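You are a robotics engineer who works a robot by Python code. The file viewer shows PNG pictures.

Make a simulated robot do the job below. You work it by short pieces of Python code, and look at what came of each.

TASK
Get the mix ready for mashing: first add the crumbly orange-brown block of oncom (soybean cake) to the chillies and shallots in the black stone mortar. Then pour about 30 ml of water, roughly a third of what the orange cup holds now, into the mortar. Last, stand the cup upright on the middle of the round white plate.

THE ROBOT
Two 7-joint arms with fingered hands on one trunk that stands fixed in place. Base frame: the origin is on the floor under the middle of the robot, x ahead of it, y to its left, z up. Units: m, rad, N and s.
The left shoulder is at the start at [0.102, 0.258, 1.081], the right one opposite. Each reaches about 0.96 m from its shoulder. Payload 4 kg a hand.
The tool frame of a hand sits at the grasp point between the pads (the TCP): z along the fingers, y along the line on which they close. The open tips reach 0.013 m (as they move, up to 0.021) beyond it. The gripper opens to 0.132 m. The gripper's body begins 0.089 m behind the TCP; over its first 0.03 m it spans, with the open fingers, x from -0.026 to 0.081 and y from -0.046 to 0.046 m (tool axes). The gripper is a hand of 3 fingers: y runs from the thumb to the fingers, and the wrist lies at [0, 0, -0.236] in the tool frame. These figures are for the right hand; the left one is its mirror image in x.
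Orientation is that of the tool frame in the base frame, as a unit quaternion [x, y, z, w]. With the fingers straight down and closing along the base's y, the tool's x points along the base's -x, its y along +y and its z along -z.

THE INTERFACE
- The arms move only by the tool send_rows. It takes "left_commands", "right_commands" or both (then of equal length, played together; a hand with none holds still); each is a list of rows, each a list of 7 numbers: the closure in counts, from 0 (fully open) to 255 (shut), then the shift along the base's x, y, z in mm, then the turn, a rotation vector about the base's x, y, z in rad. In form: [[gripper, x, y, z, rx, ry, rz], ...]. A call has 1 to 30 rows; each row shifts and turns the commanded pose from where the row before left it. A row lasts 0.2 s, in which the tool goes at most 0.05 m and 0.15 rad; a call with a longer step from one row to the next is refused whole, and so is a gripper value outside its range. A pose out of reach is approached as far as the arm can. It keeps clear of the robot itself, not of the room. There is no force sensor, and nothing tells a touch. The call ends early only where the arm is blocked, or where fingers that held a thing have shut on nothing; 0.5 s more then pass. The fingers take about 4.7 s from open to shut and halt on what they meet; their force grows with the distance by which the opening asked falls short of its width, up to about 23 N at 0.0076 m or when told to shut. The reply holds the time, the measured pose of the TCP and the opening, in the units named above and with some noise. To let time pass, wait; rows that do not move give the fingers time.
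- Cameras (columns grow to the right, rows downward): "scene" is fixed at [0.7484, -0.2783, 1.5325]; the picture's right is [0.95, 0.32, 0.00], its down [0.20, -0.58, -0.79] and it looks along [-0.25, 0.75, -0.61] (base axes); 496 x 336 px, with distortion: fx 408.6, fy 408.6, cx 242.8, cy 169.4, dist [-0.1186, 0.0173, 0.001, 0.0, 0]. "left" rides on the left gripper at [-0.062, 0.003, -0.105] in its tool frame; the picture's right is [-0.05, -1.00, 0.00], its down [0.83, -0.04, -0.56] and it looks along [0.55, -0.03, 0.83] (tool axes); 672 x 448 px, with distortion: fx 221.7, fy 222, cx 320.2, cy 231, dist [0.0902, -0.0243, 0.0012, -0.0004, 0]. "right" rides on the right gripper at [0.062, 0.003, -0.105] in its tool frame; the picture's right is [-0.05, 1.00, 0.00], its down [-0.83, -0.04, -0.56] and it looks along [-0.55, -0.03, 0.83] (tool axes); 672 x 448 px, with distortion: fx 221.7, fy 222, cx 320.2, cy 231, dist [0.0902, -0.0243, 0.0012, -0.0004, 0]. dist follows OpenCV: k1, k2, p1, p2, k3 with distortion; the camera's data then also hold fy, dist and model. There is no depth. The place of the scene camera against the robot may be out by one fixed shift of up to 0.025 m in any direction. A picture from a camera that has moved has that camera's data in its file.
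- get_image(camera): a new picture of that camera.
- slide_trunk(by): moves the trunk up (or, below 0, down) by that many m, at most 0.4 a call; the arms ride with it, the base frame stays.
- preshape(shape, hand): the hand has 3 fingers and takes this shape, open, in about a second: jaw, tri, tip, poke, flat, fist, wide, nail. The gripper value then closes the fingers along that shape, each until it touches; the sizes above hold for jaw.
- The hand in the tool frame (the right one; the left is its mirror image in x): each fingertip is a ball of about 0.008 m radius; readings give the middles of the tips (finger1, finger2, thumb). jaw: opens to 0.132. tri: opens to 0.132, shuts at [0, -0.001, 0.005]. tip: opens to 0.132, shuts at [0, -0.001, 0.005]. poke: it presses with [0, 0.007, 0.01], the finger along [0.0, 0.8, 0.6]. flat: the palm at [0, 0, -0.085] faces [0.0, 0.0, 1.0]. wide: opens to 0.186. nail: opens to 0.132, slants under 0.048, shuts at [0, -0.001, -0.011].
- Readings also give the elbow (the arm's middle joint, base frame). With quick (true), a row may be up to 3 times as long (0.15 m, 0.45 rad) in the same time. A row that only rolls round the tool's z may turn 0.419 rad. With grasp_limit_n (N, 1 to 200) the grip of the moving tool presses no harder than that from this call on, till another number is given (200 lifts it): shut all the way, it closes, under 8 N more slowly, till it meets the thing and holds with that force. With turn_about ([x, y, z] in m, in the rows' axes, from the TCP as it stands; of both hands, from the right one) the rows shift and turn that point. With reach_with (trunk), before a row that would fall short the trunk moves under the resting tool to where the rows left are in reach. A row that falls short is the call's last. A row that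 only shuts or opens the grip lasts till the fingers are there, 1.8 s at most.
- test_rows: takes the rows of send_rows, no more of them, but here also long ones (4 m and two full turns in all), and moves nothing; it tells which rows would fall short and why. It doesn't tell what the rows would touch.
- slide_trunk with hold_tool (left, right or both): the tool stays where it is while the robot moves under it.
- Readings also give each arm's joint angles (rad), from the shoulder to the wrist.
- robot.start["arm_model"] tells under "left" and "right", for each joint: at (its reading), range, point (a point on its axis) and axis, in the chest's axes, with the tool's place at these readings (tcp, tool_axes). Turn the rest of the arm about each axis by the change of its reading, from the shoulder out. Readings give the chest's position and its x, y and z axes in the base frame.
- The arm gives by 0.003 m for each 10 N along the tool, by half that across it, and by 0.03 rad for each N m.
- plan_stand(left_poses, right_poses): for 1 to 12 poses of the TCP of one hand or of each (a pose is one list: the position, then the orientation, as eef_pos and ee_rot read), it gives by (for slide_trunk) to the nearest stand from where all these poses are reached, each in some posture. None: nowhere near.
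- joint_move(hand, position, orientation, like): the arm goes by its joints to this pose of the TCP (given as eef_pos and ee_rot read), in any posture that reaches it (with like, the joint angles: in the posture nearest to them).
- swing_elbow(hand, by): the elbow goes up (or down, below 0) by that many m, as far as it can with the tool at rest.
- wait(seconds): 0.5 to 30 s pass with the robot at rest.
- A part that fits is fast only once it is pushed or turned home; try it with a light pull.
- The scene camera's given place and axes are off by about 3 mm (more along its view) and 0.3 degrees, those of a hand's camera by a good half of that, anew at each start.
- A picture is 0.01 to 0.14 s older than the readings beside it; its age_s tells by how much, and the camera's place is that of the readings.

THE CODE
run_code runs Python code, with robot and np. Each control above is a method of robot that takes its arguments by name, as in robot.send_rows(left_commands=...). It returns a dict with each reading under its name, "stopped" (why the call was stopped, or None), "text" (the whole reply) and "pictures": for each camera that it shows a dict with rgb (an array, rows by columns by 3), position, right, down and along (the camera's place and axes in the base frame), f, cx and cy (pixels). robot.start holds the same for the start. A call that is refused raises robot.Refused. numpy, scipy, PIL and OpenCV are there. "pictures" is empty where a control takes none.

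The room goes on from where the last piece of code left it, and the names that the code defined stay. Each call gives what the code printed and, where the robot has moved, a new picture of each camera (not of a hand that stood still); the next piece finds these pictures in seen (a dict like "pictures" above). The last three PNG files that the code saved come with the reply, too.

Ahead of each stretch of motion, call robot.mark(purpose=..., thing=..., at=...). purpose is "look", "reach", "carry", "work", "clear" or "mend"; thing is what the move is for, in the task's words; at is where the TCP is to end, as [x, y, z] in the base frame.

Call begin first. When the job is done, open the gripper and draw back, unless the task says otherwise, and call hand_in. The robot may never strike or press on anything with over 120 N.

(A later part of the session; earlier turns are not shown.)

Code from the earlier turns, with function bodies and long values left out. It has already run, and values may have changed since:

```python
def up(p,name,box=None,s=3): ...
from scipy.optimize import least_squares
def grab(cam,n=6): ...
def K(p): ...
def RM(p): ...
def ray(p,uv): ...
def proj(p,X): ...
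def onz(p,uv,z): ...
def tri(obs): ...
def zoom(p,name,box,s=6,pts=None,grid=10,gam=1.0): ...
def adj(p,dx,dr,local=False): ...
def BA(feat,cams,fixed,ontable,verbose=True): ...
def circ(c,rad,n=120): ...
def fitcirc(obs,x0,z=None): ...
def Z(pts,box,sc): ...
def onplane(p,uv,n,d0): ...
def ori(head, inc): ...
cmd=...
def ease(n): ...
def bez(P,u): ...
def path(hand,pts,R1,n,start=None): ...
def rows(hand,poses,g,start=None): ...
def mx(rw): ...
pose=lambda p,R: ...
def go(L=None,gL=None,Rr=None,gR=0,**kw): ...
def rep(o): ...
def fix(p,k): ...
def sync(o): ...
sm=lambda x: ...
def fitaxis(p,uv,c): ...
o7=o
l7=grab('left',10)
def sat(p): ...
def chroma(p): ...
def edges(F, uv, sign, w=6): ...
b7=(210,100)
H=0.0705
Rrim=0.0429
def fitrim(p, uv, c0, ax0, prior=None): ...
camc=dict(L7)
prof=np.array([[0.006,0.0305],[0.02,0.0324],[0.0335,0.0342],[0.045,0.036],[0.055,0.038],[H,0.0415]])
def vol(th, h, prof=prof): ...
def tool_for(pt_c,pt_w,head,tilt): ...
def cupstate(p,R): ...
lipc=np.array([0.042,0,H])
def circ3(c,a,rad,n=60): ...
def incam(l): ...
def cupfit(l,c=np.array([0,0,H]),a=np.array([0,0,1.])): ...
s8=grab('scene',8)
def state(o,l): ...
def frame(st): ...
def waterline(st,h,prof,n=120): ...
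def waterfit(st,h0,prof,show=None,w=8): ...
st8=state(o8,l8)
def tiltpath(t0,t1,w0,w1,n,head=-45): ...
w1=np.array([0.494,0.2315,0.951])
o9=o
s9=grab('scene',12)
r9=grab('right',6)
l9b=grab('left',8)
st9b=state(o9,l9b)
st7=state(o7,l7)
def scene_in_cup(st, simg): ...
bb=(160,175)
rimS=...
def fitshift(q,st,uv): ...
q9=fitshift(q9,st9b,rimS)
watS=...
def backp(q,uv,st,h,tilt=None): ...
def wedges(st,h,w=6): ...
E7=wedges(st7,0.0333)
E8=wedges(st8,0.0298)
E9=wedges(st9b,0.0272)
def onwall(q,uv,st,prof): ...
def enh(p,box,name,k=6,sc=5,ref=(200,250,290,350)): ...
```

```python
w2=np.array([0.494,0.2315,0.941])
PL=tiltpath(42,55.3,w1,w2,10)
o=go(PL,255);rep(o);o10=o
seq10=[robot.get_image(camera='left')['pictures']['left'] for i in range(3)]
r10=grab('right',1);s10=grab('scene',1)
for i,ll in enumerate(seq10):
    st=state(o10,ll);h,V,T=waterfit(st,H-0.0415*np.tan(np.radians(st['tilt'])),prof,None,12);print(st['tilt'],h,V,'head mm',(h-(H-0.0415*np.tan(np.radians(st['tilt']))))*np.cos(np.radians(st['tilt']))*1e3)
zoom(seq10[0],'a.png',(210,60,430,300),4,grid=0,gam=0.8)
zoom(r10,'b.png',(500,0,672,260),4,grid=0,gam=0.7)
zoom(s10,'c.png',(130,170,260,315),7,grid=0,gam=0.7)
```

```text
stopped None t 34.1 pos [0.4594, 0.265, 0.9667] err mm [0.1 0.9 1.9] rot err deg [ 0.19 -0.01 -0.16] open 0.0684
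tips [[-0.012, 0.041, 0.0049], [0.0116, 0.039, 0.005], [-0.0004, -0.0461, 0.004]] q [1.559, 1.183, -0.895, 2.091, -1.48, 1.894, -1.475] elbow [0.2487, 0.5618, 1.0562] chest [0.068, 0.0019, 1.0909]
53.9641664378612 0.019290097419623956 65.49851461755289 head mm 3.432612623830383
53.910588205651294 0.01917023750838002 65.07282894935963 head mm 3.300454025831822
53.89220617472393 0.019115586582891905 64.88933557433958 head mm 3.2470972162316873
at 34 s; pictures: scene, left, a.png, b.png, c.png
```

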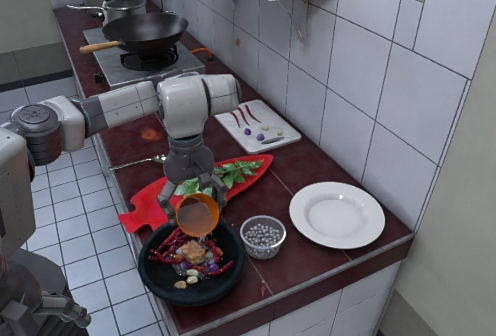

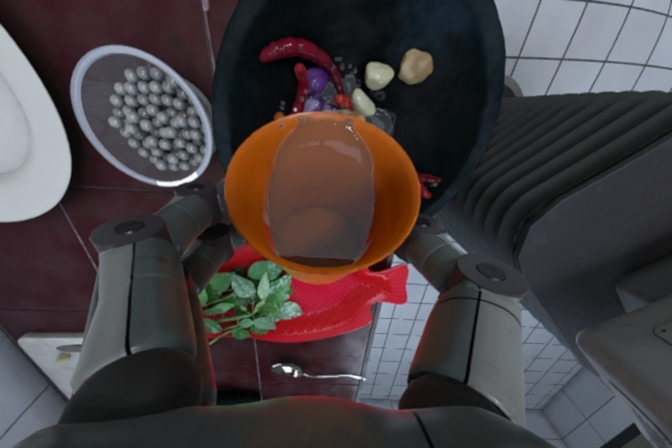

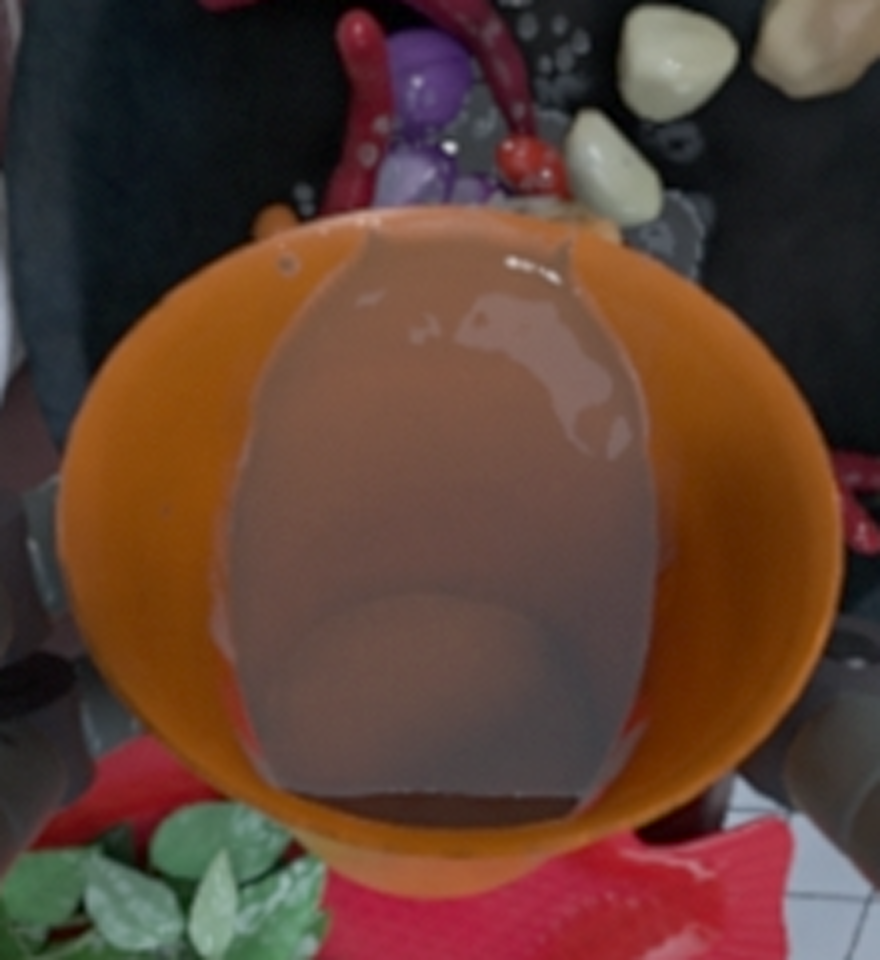

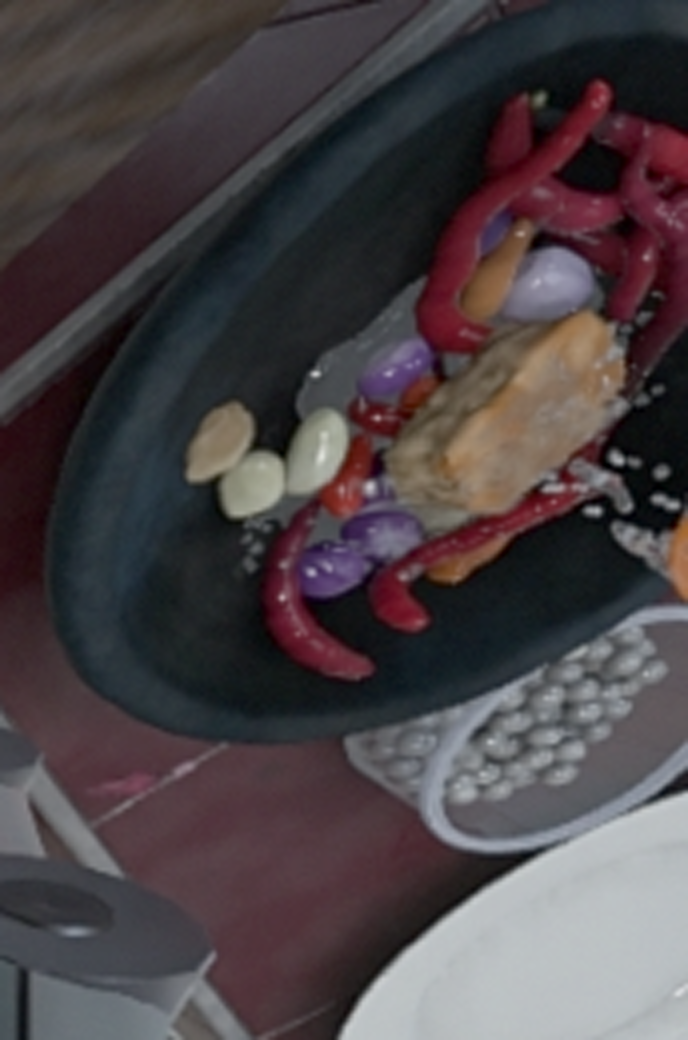

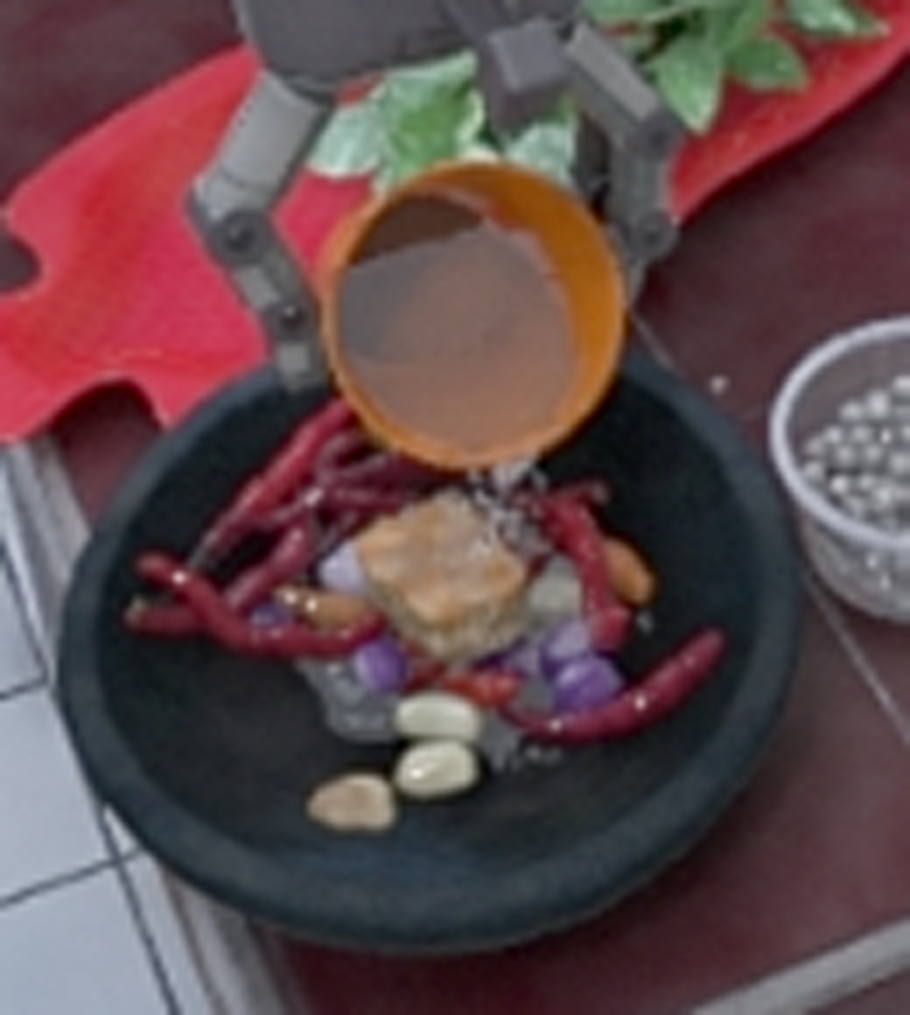

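```python
from scipy.ndimage import gaussian_filter1d
def backedge(l,v0=215,v1=264):
    g=l['rgb'][v0:v1,305:335,2].astype(float).mean(1);d=gaussian_filter1d(g,1,order=1);i=d[1:-1].argmin()+1
    return v0+i+0.5*(d[i-1]-d[i+1])/(d[i-1]-2*d[i]+d[i+1])
def byedge(st,v):
    O,M=frame(st);d=ray(camc,(319.5,v))@M;c0=(camc['position']-O)@M;t=np.tan(np.radians(st['tilt']));out=[]
    for z0 in(0.002,0.004,0.006):
        X=c0+d*(z0-c0[2])/d[2];h=z0-X[0]*t;pr=prof.copy();pr[0]=[z0,0.0305+(z0-0.006)*0.12]
        out.append([z0*1e3,X[0]*1e3,h*1e3,(h-(H-0.0415*t))*np.cos(np.radians(st['tilt']))*1e3,vol(st['tilt'],h,pr),vol(40.65,0.0272,pr),vol(23.3,0.0298,pr)])
    return np.round(out,1)
lnow=robot.get_image(camera='left')['pictures']['left'];rn=grab('right',1)
for ll in(seq10[0],seq10[2],seen['left'],lnow):
    st=state(o10,ll);v=backedge(ll);print(st['tilt'],v,waterfit(st,0.018,prof)[:2]);print(byedge(st,v))
zoom(lnow,'a.png',(210,60,430,300),4,grid=0,gam=0.8);zoom(rn,'b.png',(500,0,672,260),4,grid=0,gam=0.7)
```

```text
53.9641664378612 258.0426344207898 (np.float64(0.01934571021066302), np.float64(65.65263208825127))
[[  2.  -15.1  22.8   5.5  84.3  86.   90.3]
 [  4.  -15.7  25.6   7.2  88.4  80.3  84.6]
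 [  6.  -16.4  28.5   8.9  92.3  74.7  78.7]]
53.89220617472393 257.28483911747463 (np.float64(0.019148328748363745), np.float64(64.97996631604613))
[[  2.  -14.6  22.1   5.   82.1  86.   90.3]
 [  4.  -15.3  24.9   6.7  86.2  80.3  84.6]
 [  6.  -15.9  27.8   8.4  90.1  74.7  78.7]]
53.8383373606954 257.4195416407762 (np.float64(0.019178798892417234), np.float64(64.97007470959075))
[[  2.  -14.8  22.2   5.   82.5  86.   90.3]
 [  4.  -15.4  25.1   6.7  86.6  80.3  84.6]
 [  6.  -16.1  28.    8.4  90.5  74.7  78.7]]
54.050555863613035 254.3223929610065 (np.float64(0.015205941786304593), np.float64(54.68804484713251))
[[  2.  -12.2  18.9   3.3  72.8  86.   90.3]
 [  4.  -12.9  21.8   5.   77.1  80.3  84.6]
 [  6.  -13.6  24.7   6.7  81.2  74.7  78.7]]
at 37 s; pictures: a.png, b.png
```

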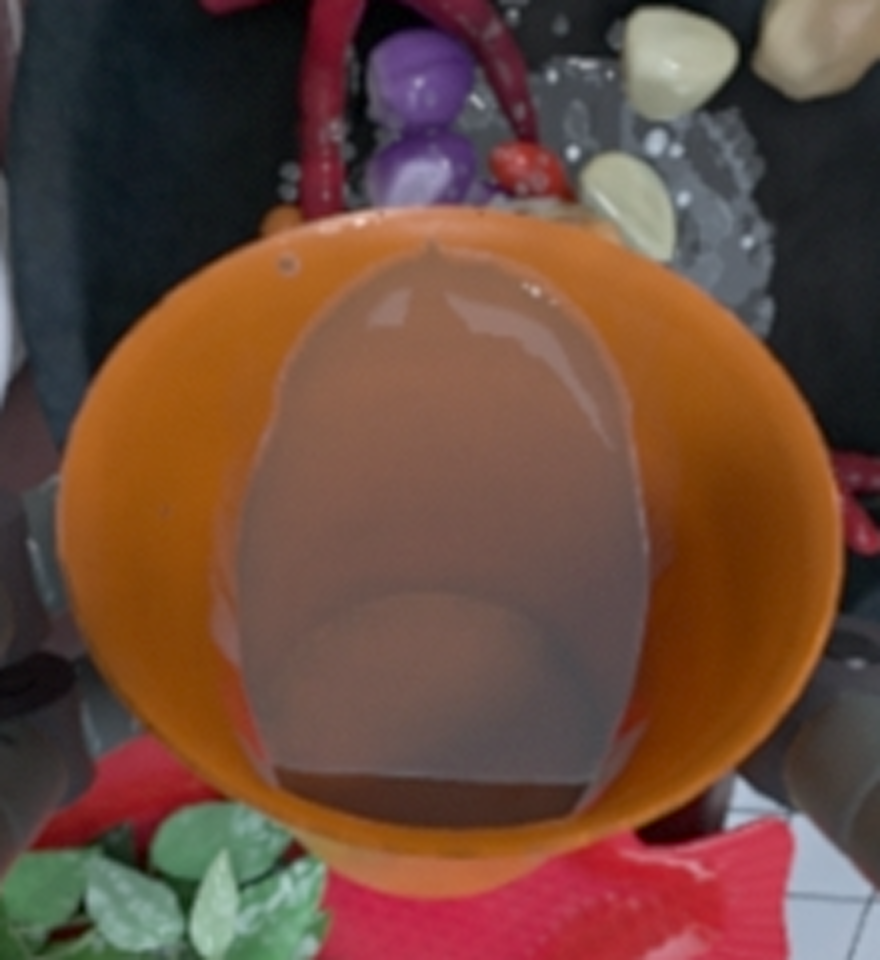

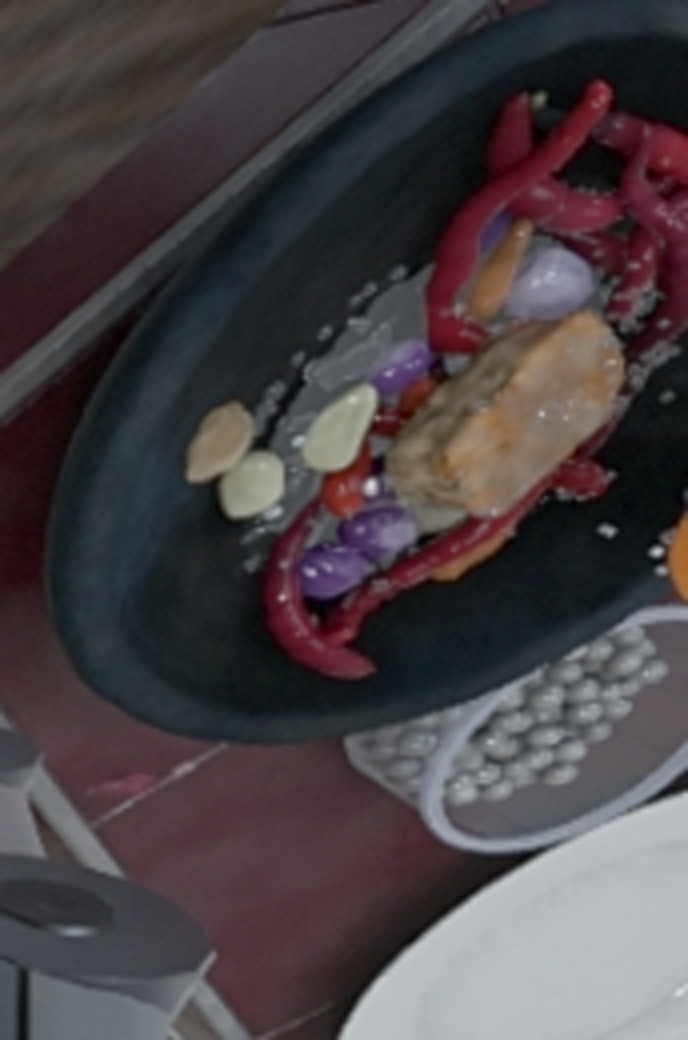

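```python
s11=grab('scene',10);l11=grab('left',6);st11=state(o10,l11)
print(st11['tilt'],backedge(l11),waterfit(st11,0.015,prof)[:2])
zoom(s11,'a.png',(160,180,235,255),13,grid=5,gam=0.7)
zoom(l11,'b.png',(230,100,410,290),6,grid=0,gam=0.8)
```

```text
53.96868133085798 254.2420252365931 (np.float64(0.014859610805135474), np.float64(53.638154229085))
at 40 s; pictures: a.png, b.png
```

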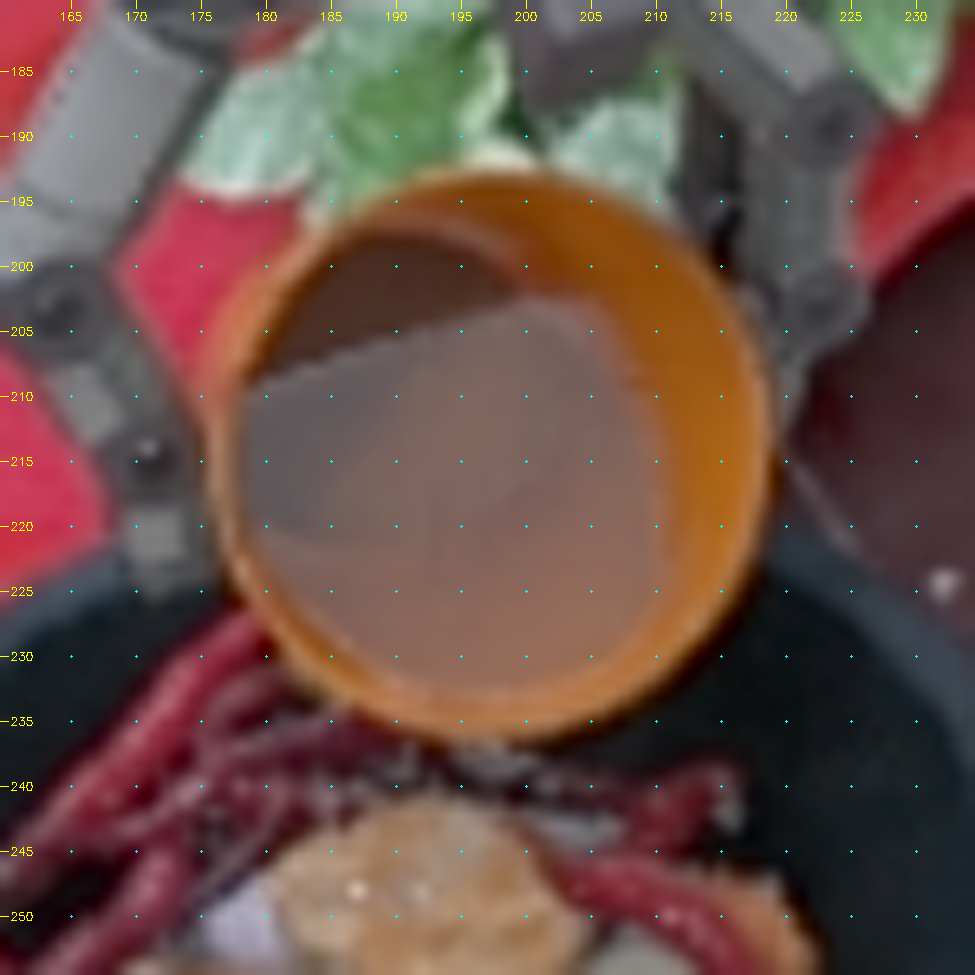

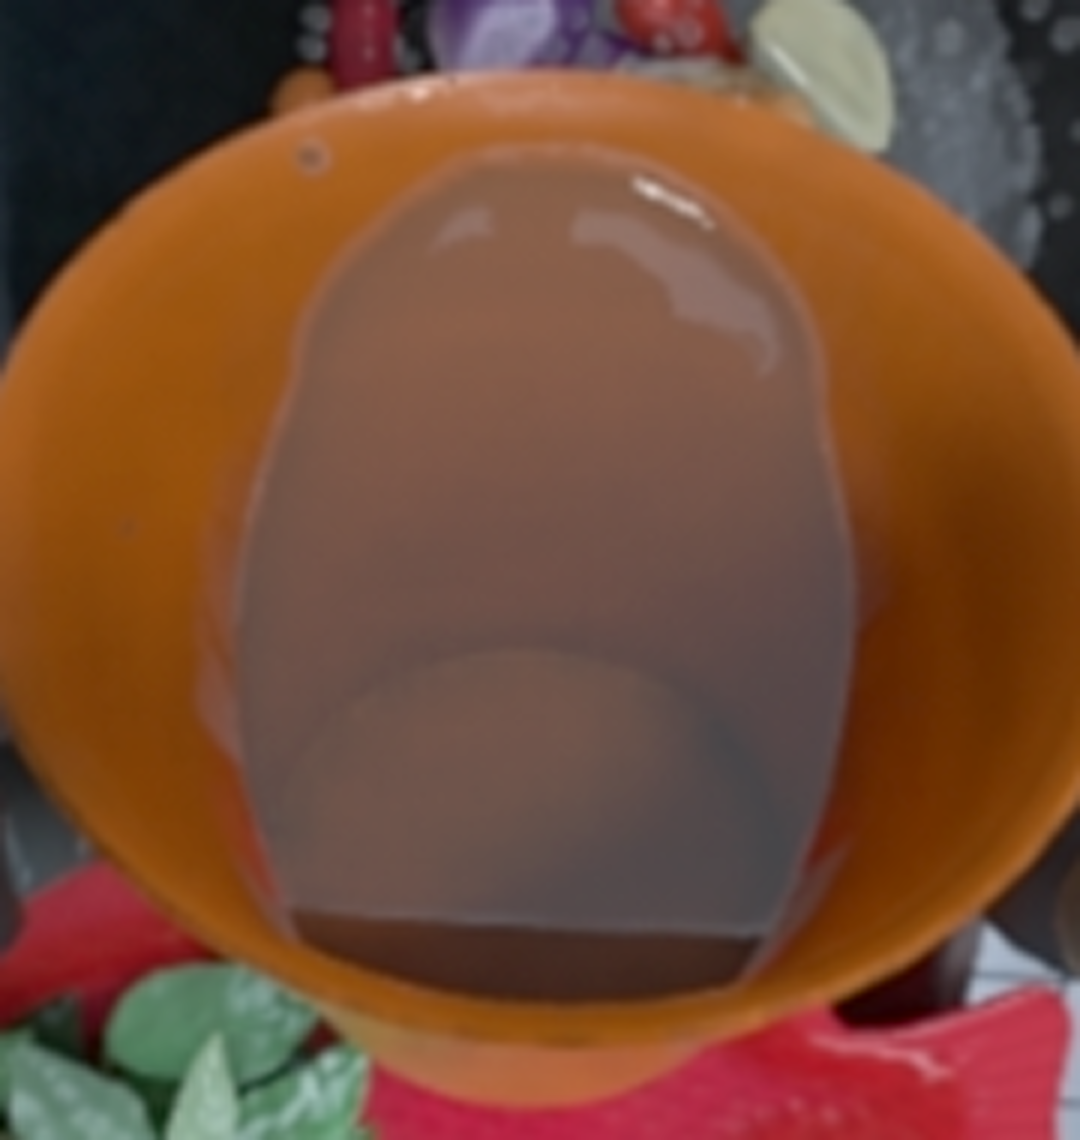

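```python
bb=(160,180);bl2=(230,100)
q11=fitshift(scene_in_cup(st11,s11),st11,Z([(208,470),(370,195),(490,168),(630,210),(735,310),(774,440),(745,590),(640,705),(490,748),(345,710),(245,605)],bb,13))
def onfl(q,uv,st,z0):
    O,M=frame(st);D=np.atleast_2d(ray(q,uv))@M;c0=(q['position']-O)@M;return c0+D*((z0-c0[2])/D[:,2])[:,None]
es=Z([(250,387),(340,352),(430,322),(515,298)],bb,13);el=Z([(290,908),(520,925),(765,937)],bl2,6);fl=Z([(400,228),(460,245),(500,275),(515,296)],bb,13)
for z0 in(0,0.002,0.004,0.006):
    print(z0,'scene x',onfl(q11,es,st11,z0)[:,0]*1e3,'hand',(onfl(camc,el,st11,z0)[:,:2]*1e3).round(1).tolist(),np.hypot(*onfl(camc,el,st11,z0)[[0,2],:2].T)*1e3,np.hypot(*onfl(q11,fl,st11,z0)[:,:2].T)*1e3)
E11=Z([(560,143),(440,175),(340,270),(298,360),(265,480),(235,620),(243,760),(265,850),(290,908),(670,165),(780,265),(823,360),(840,490),(858,600),(836,740),(805,850),(770,935)],bl2,6)
X=onwall(camc,E11,st11,np.r_[[[0.002,0.030]],prof]);t=np.radians(st11['tilt']);print(np.c_[X*1e3,(X[:,2]*np.cos(t)-X[:,0]*np.sin(t))*1e3].round(1),'lip',(H*np.cos(t)-0.0415*np.sin(t))*1e3)
for h in(0.016,0.018,0.02,0.022):
    X=backp(camc,E11,st11,h);print(h);print(np.c_[X[:,2]*1e3,np.hypot(X[:,0],X[:,1])*1e3].round(1).T)
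E9m=Z([(555,172),(460,195),(375,260),(310,385),(280,480),(273,600),(290,690),(330,772),(660,193),(750,268),(805,380),(830,490),(826,600),(805,710),(765,785)],b7,5)
for h in(0.027,0.029,0.031,0.033):
    X=backp(camc,E9m,st9b,h);print(h);print(np.c_[X[:,2]*1e3,np.hypot(X[:,0],X[:,1])*1e3].round(1).T)
```

```text
[ 0.0023 -0.0018  0.    ] [ 0.2  1.6  0.4 -2.  -0.8  0.1  1.4  0.7 -0.7 -0.6 -0.6]
0 scene x [-11.844  -12.8798 -13.1526 -12.7383] hand [[-10.6, 28.0], [-11.3, 0.6], [-11.2, -28.8]] [29.9343 30.9559] [30.8959 30.3768 29.5375 28.721 ]
0.002 scene x [-12.1129 -13.1461 -13.4183 -13.005 ] hand [[-11.3, 27.7], [-12.0, 0.6], [-11.9, -28.4]] [29.8854 30.8149] [30.9707 30.2878 29.3158 28.435 ]
0.004 scene x [-12.3817 -13.4125 -13.684  -13.2717] hand [[-11.9, 27.4], [-12.7, 0.7], [-12.6, -28.0]] [29.8559 30.6944] [31.0528 30.207  29.1018 28.1562]
0.006 scene x [-12.6506 -13.6789 -13.9497 -13.5384] hand [[-12.6, 27.0], [-13.3, 0.7], [-13.3, -27.6]] [29.8458 30.5945] [31.1421 30.1344 28.8957 27.8847]
[[ 40.4   1.4  65.4   5.8]
 [ 38.1  12.1  63.2   6.3]
 [ 32.2  21.1  57.1   7.5]
 [ 27.3  25.2  50.5   7.7]
 [ 20.3  28.9  40.9   7.6]
 [ 10.1  32.3  30.6   9.8]
 [  0.   32.2  18.   10.5]
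 [ -6.9  30.2   9.1  10.9]
 [-11.3  27.7   2.   10.3]
 [ 39.3  -8.6  64.8   6.3]
 [ 33.8 -19.5  59.5   7.6]
 [ 28.5 -24.8  53.5   8.4]
 [ 21.4 -28.7  43.5   8.2]
 [ 13.3 -32.   36.2  10.5]
 [  4.  -32.5  22.9  10.3]
 [ -5.  -31.   12.8  11.6]
 [-13.9 -27.6   8.8  16.4]] lip 7.90916394874406
0.016
[[67.7 65.2 58.4 51.8 42.4 30.2 16.8  7.4  1.  66.8 60.8 54.3 44.4 35.2
  22.  10.4  0.6]
 [37.7 37.7 37.2 36.1 34.5 34.  32.4 31.1 29.9 37.9 37.8 37.1 35.1 35.2
  33.1 31.9 31.4]]
0.018
[[68.5 66.  59.3 52.7 43.4 31.3 18.   8.7  2.4 67.6 61.6 55.2 45.4 36.3
  23.2 11.7  2. ]
 [36.7 36.8 36.5 35.4 33.9 33.6 32.1 31.  29.9 37.  37.  36.4 34.4 34.6
  32.7 31.6 31.3]]
0.02
[[69.2 66.7 60.1 53.6 44.4 32.4 19.2 10.   3.7 68.3 62.4 56.  46.3 37.3
  24.4 13.   3.4]
 [35.8 36.  35.7 34.7 33.3 33.1 31.9 30.8 29.9 36.1 36.1 35.6 33.8 34.
  32.3 31.4 31.2]]
0.022
[[70.  67.5 61.  54.5 45.4 33.5 20.5 11.3  5.1 69.1 63.2 56.9 47.3 38.4
  25.5 14.3  4.7]
 [34.9 35.1 34.9 34.  32.7 32.7 31.6 30.7 29.8 35.2 35.3 34.8 33.1 33.5
  31.9 31.2 31.1]]
0.027
[[60.1 58.2 53.4 44.2 36.9 27.2 19.6 12.5 59.1 54.3 46.5 38.2 29.3 19.8
  12.9]
 [38.5 38.4 37.8 35.7 35.2 34.4 33.6 32.3 38.6 38.  36.6 35.8 34.6 34.6
  33.7]]
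0.029
[[61.1 59.2 54.5 45.4 38.2 28.6 21.1 14.  60.1 55.4 47.7 39.5 30.7 21.3
  14.5]
 [37.4 37.3 36.8 34.9 34.6 34.1 33.5 32.3 37.5 37.  35.7 35.1 34.1 34.3
  33.7]]
0.031
[[62.1 60.3 55.6 46.6 39.5 30.  22.6 15.6 61.2 56.5 48.9 40.8 32.1 22.8
  16. ]
 [36.3 36.2 35.8 34.2 34.  33.7 33.3 32.4 36.4 36.  34.9 34.4 33.7 34.1
  33.6]]
0.033
[[63.2 61.3 56.7 47.9 40.8 31.4 24.1 17.2 62.2 57.6 50.1 42.1 33.4 24.2
  17.6]
 [35.2 35.1 34.9 33.4 33.5 33.4 33.2 32.4 35.3 35.  34.  33.7 33.2 33.9
  33.6]]
at 40 s; pictures: none, as the robot has not moved
```

```python
def freefit(st,E):
    def res(x): X=backp(camc,E,st,x[0],x[1]);return (np.hypot(X[:,0],X[:,1])-np.interp(X[:,2],prof[:,0],prof[:,1]))*3e3
    oo=least_squares(res,[0.025,st['tilt']]);return oo.x,vol(max(oo.x[1],0),oo.x[0])
print(freefit(st9b,E9m),freefit(st11,E11))
PL=tiltpath(55.3,57.3,w2,w2-[0,0,0.003],3)
o=go(PL,255);rep(o)
o=robot.wait(seconds=2.0);o12=o
l12=grab('left',1);st12=state(o12,l12);print(st12['tilt'],backedge(l12),waterfit(st12,0.011,prof)[:2])
zoom(l12,'a.png',(210,60,430,300),4,grid=0,gam=0.8);zoom(grab('right',1),'b.png',(500,0,672,260),4,grid=0,gam=0.7)
```

```text
(array([ 0.0311, 36.0338]), np.float64(86.60533588426206)) (array([ 0.0188, 49.6329]), np.float64(57.186855620252594))
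stopped None t 42.4 pos [0.4606, 0.2641, 0.9633] err mm [ 0.7  0.6 -0.1] rot err deg [ 0.22 -0.04 -0.23] open 0.0684
tips [[-0.012, 0.041, 0.0049], [0.0116, 0.039, 0.005], [-0.0004, -0.0461, 0.004]] q [1.593, 1.162, -0.939, 2.072, -1.48, 1.92, -1.466] elbow [0.259, 0.5593, 1.0585] chest [0.0679, 0.0018, 1.091]
55.855744300672015 249.03831606416472 (np.float64(0.011010207011853035), np.float64(47.92931622889025))
at 45 s; pictures: scene, a.png, b.png
```

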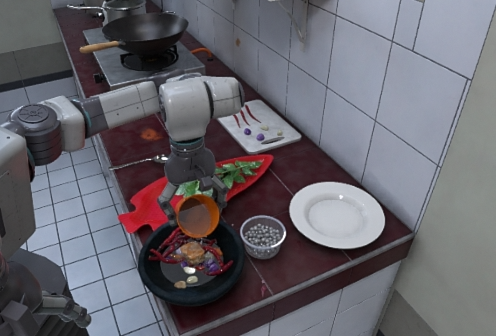

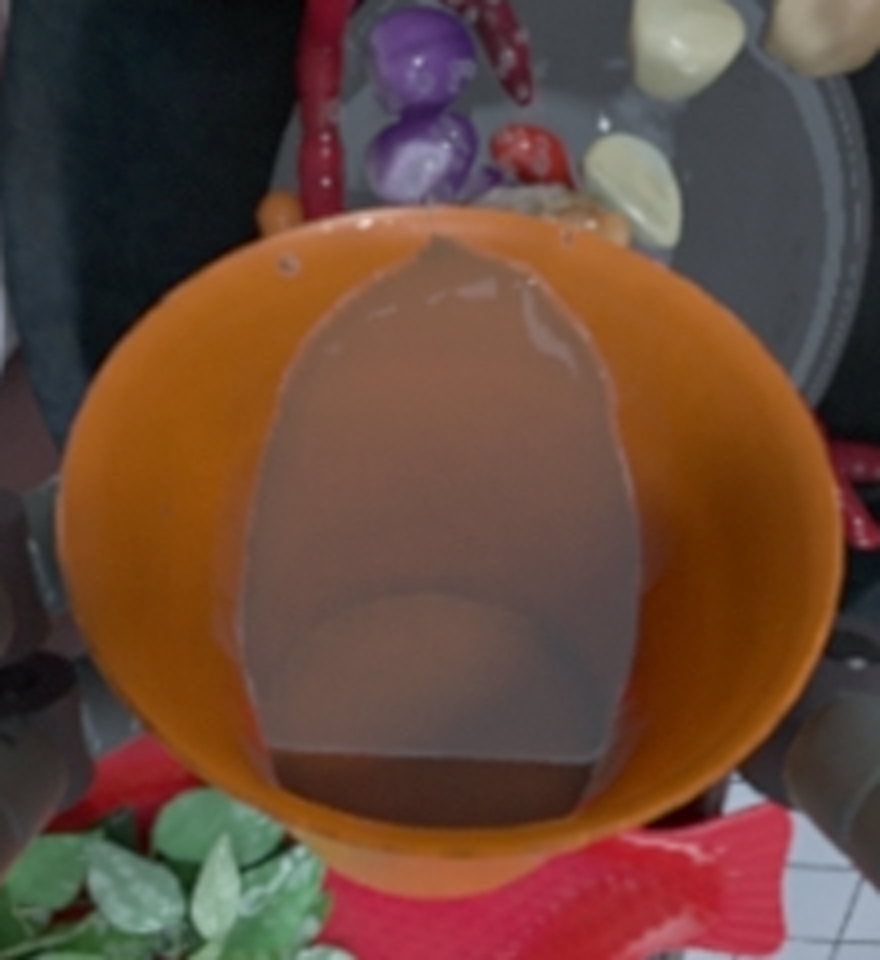

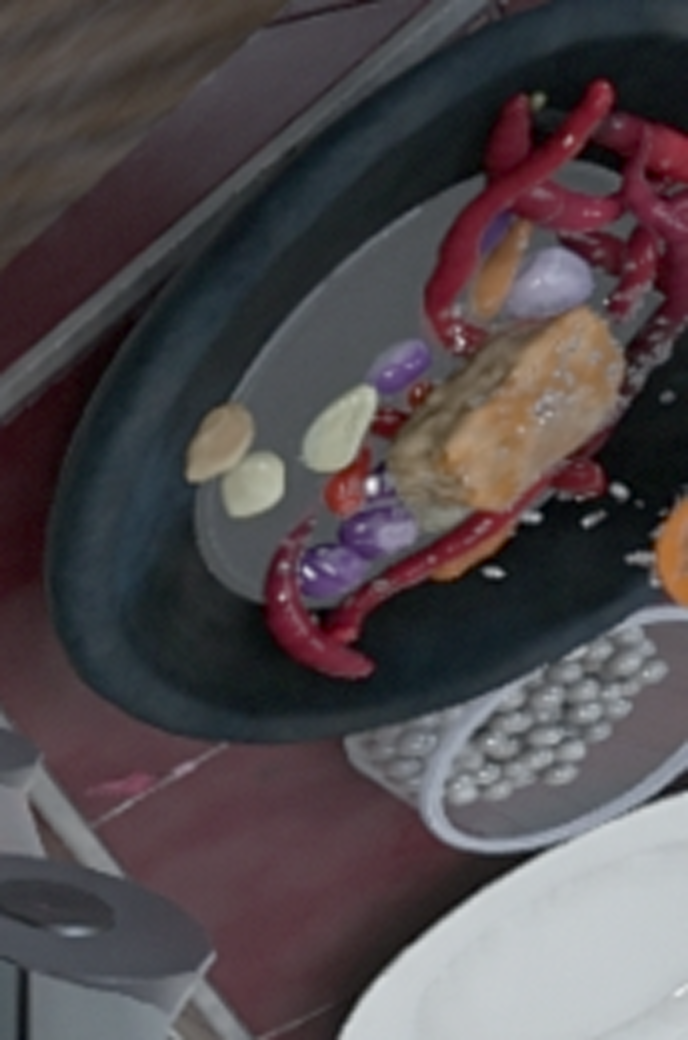

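```python
p0,R0=cmd['left'];Ru=tool_for(lipc,w2,-40,1.6)[1]
PL=path('left',[p0+[0.0,0.003,0.012],p0+[0.012,0.015,0.012]],Ru,12);print(mx(rows('left',PL,255)))
print([round(float((lambda b,Rc:(b+Rc.apply([0.033,0,0]))[2])(*cupstate(p,R))),3) for p,R in PL])
robot.mark(purpose='work',thing='water from the orange cup into the mortar',at=list(map(float,PL[-1][0])))
o=go(PL,255);rep(o);o13=o
```

```text
(np.float64(3.1180479459919606), np.float64(0.12627070323280506))
[0.908, 0.908, 0.909, 0.91, 0.912, 0.915, 0.918, 0.921, 0.925, 0.927, 0.929, 0.929]
stopped None t 47.7 pos [0.4715, 0.2806, 0.9761] err mm [-0.4  2.1  0.7] rot err deg [ 0.39  0.14 -0.22] open 0.0684
tips [[-0.012, 0.041, 0.0049], [0.0116, 0.039, 0.005], [-0.0004, -0.0461, 0.004]] q [1.578, 2.053, -1.395, 2.438, -0.986, 0.501, -2.241] elbow [-0.0224, 0.5736, 1.1203] chest [0.0668, 0.0017, 1.0903]
at 48 s; pictures: scene, left
```

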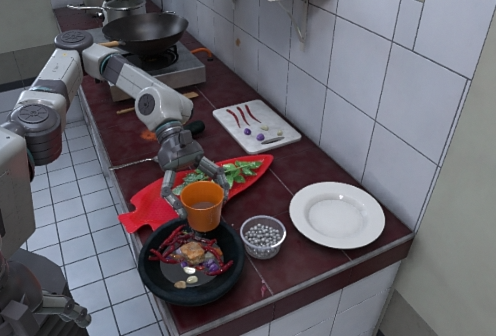

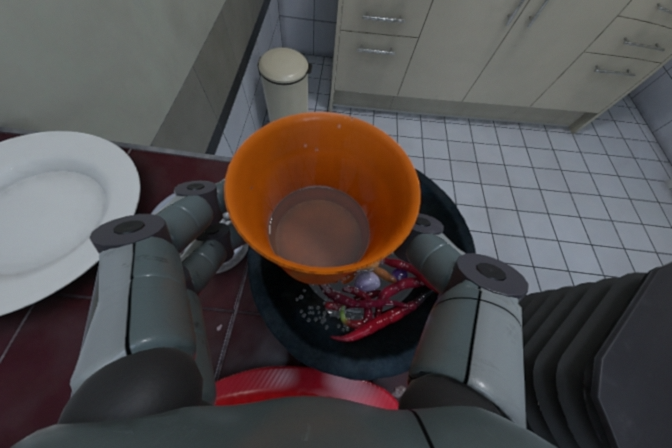

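```python
l13=grab('left',8);st13=state(o13,l13);h,V,T=waterfit(st13,0.024,prof,'a.png');print(st13['tilt'],st13['head'],st13['c'],np.degrees(st13['a'][:2]),h,V,T[::6].round(1).T)
s13=grab('scene',8);zoom(s13,'b.png',(120,130,400,336),4,grid=0,gam=0.7)
```

```text
2.4330367248007096 -42.79506395116628 [ 0.     -0.0004  0.0708] [0.5637 0.1411] 0.021997764782740032 50.17218574717502 [[23.4 23.3 23.1 22.8 22.4 22.  21.6 22.1 22.5 22.9 23.2 23.3]
 [32.9 32.9 32.8 32.8 33.1 33.3 33.1 32.7 32.7 32.4 32.6 32.7]
 [ 0.   0.   0.   0.   0.4  0.6  0.5  0.   0.  -0.4 -0.2 -0.2]]
at 49 s; pictures: a.png, b.png
```

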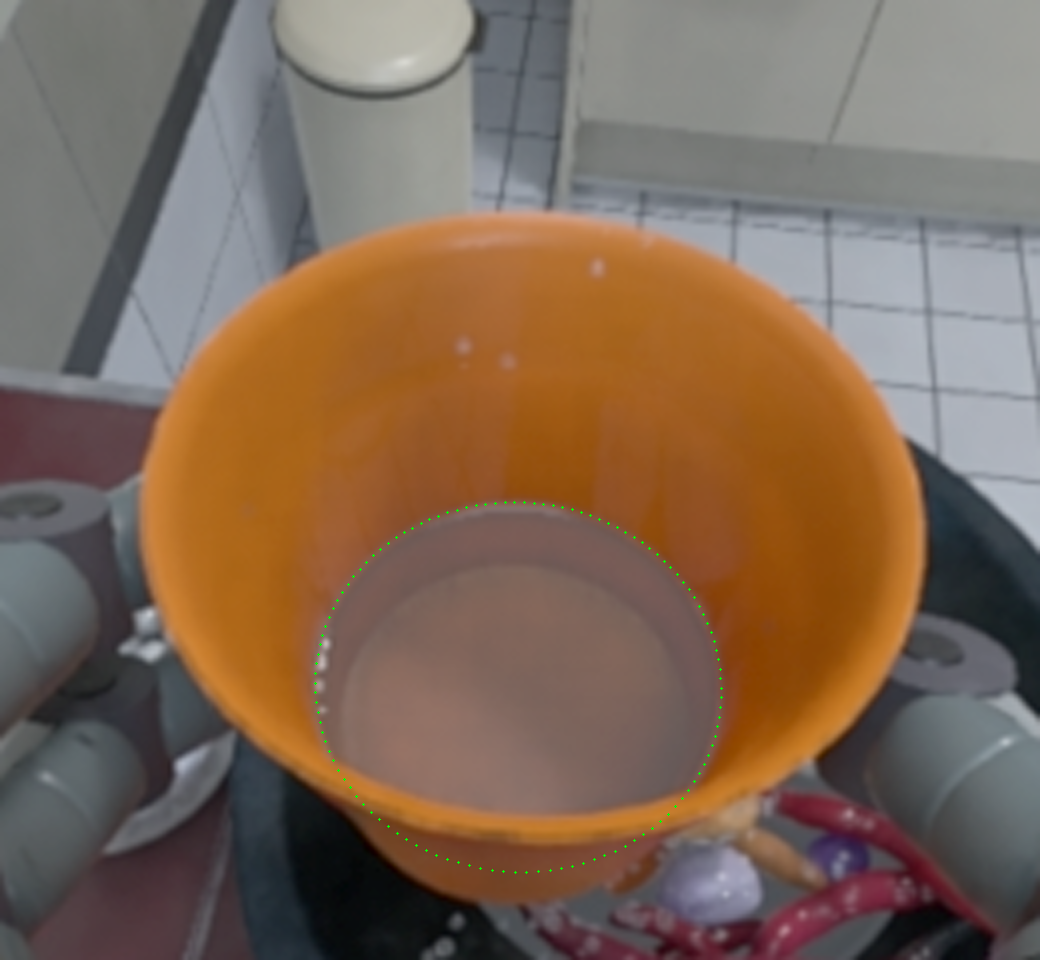

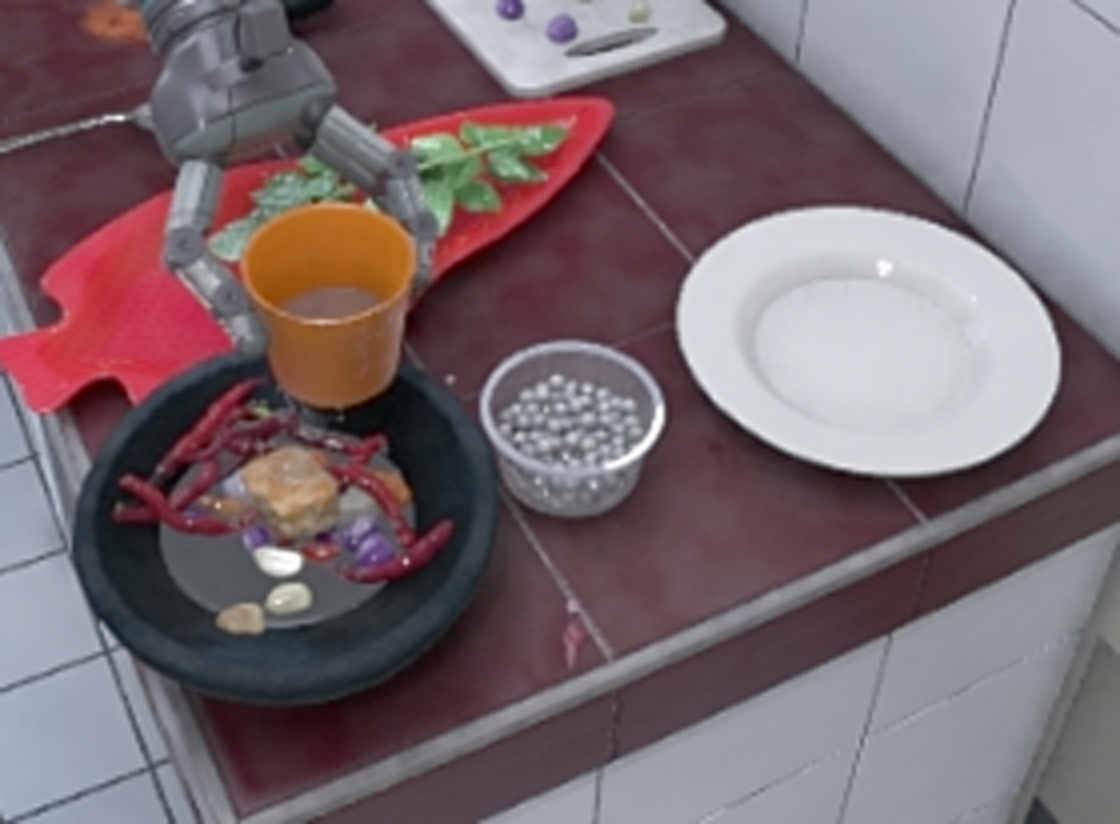

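```python
import time
for i in range(3):
    ll=grab('left',3);st=state(o13,ll);h,V,T=waterfit(st,0.023,prof);print(st['tilt'],np.degrees(st['a'][:2]),h,V);time.sleep(0.7)
zoom(ll,'a.png',(210,100,430,300),5,grid=0,gam=0.7)
```

```text
2.449485074590982 [0.5807 0.1515] 0.021981075794409683 50.11641971665889
2.4249776594839116 [0.5558 0.1437] 0.021978239268115297 50.10664389997288
2.4324802432769856 [0.5635 0.1482] 0.021982462848405857 50.12088922753919
at 49 s; pictures: a.png
```

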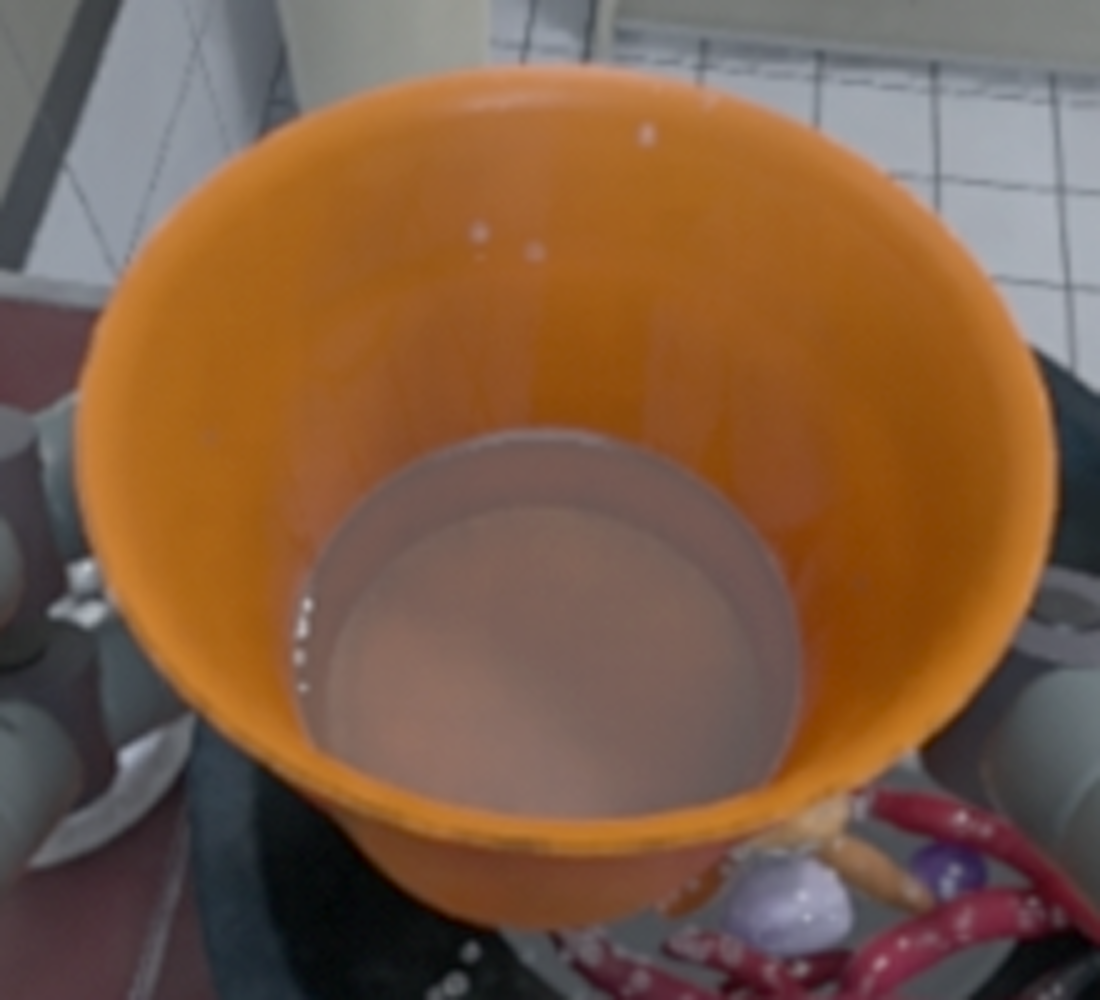

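```python
o=robot.wait(seconds=2.5);o14=o;rep(o)
l14=grab('left',4);st14=state(o14,l14);h,V,T=waterfit(st14,0.023,prof);print(st14['tilt'],np.degrees(st14['a'][:2]),h,V)
zoom(l14,'a.png',(210,100,430,300),5,grid=0,gam=0.7)
basec=st14['c']-H*st14['a'];tn=-np.degrees(st14['a'][0]);print(basec,tn)
pB,RB=tool_for(basec,[0.725,0.4855,0.825+0.014],0,tn);print(pB)
sync(o);p0,R0=cmd['left']
PL=path('left',[p0+[0.08,0.07,0.0],pB+[0,0,0.09],pB],RB,21);rl=rows('left',PL,255);print(mx(rl))
for p,R in PL: b,Rc=cupstate(p,R);print(b+Rc.apply(basec),'wrist',p-0.236*R.apply([0,0,1]))
print(robot.test_rows(left_commands=rl)['text'])
```

```text
stopped None t 52.0 pos [0.4714, 0.2807, 0.976] err mm [-0.5  2.2  0.6] rot err deg [ 0.43  0.23 -0.24] open 0.0684
tips [[-0.012, 0.041, 0.0049], [0.0116, 0.039, 0.005], [-0.0004, -0.0461, 0.004]] q [1.576, 2.053, -1.395, 2.438, -0.988, 0.501, -2.239] elbow [-0.0224, 0.5736, 1.1203] chest [0.0668, 0.0017, 1.0903]
2.4444508860455785 [0.5741 0.122 ] 0.02199641491132182 50.16778858343693
[-0.0007 -0.0005  0.0003] -0.5741281277584186
[0.7206 0.4846 0.8836]
(np.float64(31.363071840991026), np.float64(0.05258741825588784))
[0.4752 0.2812 0.9313] wrist [0.3193 0.4102 1.1013]
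[0.4794 0.2848 0.9313] wrist [0.3219 0.412  1.1012]
[0.4865 0.2909 0.9312] wrist [0.3264 0.4151 1.1009]
[0.4968 0.2996 0.9312] wrist [0.3332 0.4198 1.1005]
[0.5104 0.3111 0.9309] wrist [0.3426 0.4259 1.0998]
[0.5273 0.3252 0.9305] wrist [0.3548 0.4337 1.0988]
[0.5471 0.3416 0.9295] wrist [0.3697 0.4427 1.0973]
[0.5694 0.36   0.9278] wrist [0.3869 0.4528 1.095 ]
[0.5933 0.3794 0.9252] wrist [0.4058 0.4632 1.0917]
[0.6176 0.3992 0.9213] wrist [0.4255 0.4733 1.0871]
[0.6412 0.4182 0.916 ] wrist [0.445  0.4824 1.0811]
[0.6629 0.4356 0.9092] wrist [0.463  0.4898 1.0735]
[0.6817 0.4507 0.9009] wrist [0.4789 0.495  1.0645]
[0.6969 0.463  0.8914] wrist [0.4918 0.4978 1.0544]
[0.7085 0.4722 0.8811] wrist [0.5016 0.4983 1.0435]
[0.7164 0.4785 0.8705] wrist [0.5083 0.4968 1.0324]
[0.7212 0.4824 0.8605] wrist [0.5123 0.494  1.022 ]
[0.7237 0.4844 0.8517] wrist [0.5143 0.4907 1.0129]
[0.7247 0.4853 0.8449] wrist [0.515  0.4875 1.0057]
[0.725  0.4855 0.8405] wrist [0.5151 0.4854 1.0012]
[0.725  0.4855 0.839 ] wrist [0.5151 0.4846 0.9997]
every row is in reach
left fingertips at the last pose, as now bent (base frame): [[0.731, 0.524, 0.892], [0.72, 0.522, 0.871], [0.725, 0.437, 0.882]]
at 52 s; pictures: scene, a.png
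```

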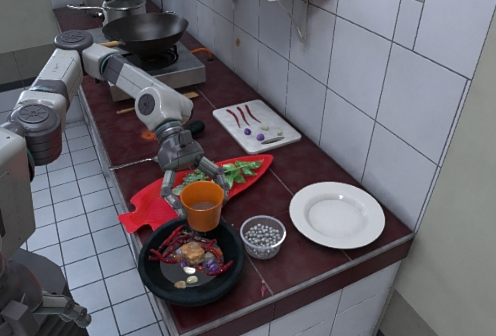

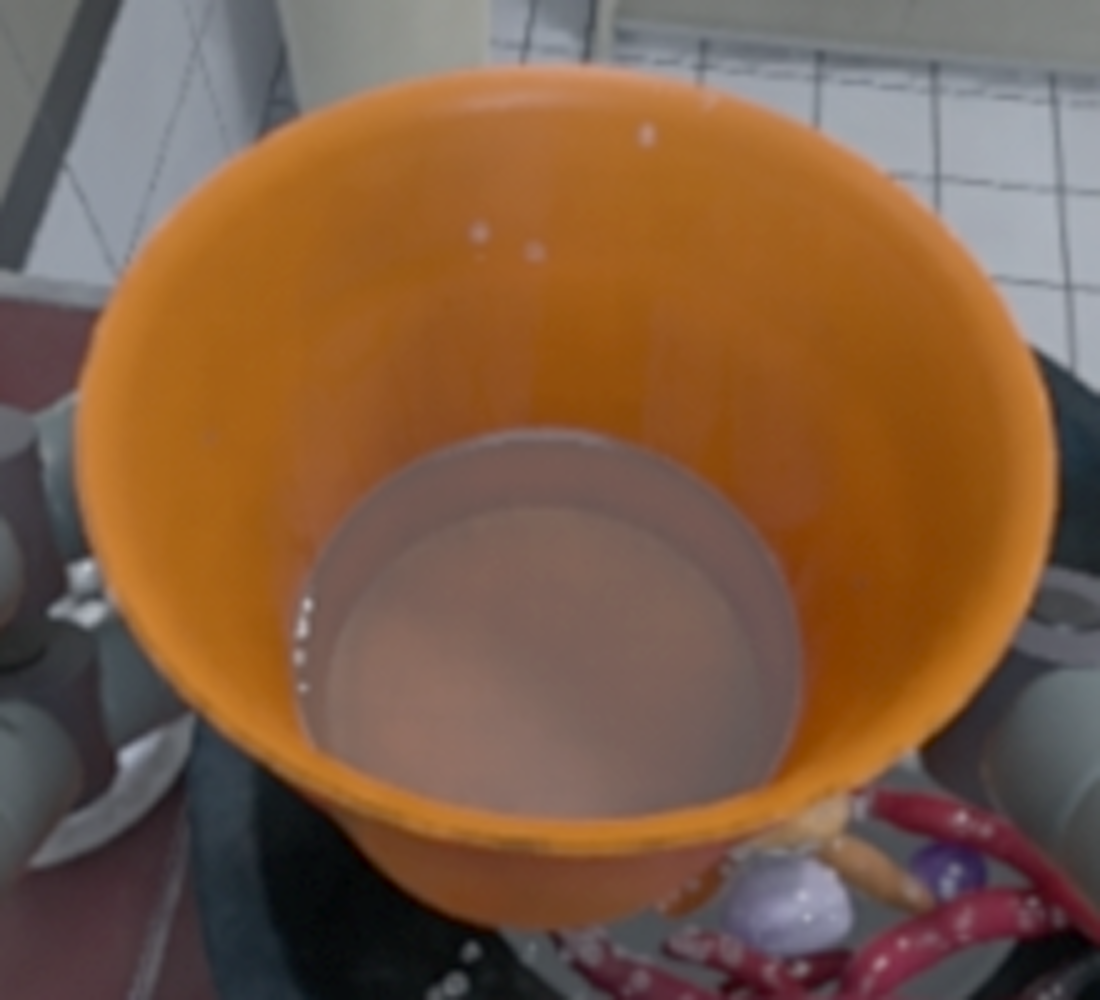

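```python
robot.mark(purpose='carry',thing='orange cup to the middle of the white plate',at=list(map(float,pB-[0,0,0.014])))
o=go(PL,255);rep(o);o15=o
l15=grab('left',4);st15=state(o15,l15);L15=fix(l15,'l');s15=grab('scene',6)
bw=st15['b']+st15['Rc'].apply(st15['c']-H*st15['a']);print('base',bw,'tilt',st15['tilt'],st15['head'],waterfit(st15,0.023,prof)[:2])
zoom(l15,'a.png',(0,0,672,448),2,grid=0,pts=np.r_[proj(L15,circ((0.7253,0.4852,0.8453),0.1157,240)),proj(L15,circ((0.7244,0.4858,0.8246),0.0671,200))])
```

```text
stopped None t 56.4 pos [0.7204, 0.4848, 0.8836] err mm [-0.2  0.2  0. ] rot err deg [-0.2  -0.39  0.07] open 0.0684
tips [[-0.012, 0.041, 0.0049], [0.0116, 0.039, 0.005], [-0.0004, -0.0461, 0.004]] q [1.274, 1.484, -1.082, 1.728, -2.093, 0.48, -1.04] elbow [0.1582, 0.5943, 1.0622] chest [0.0693, 0.0011, 1.0905]
base [0.7256 0.4856 0.8388] tilt 0.7450178519891221 176.47263528416545 (np.float64(0.022148622780838484), np.float64(50.66628750641461))
at 56 s; pictures: scene, left, a.png
```

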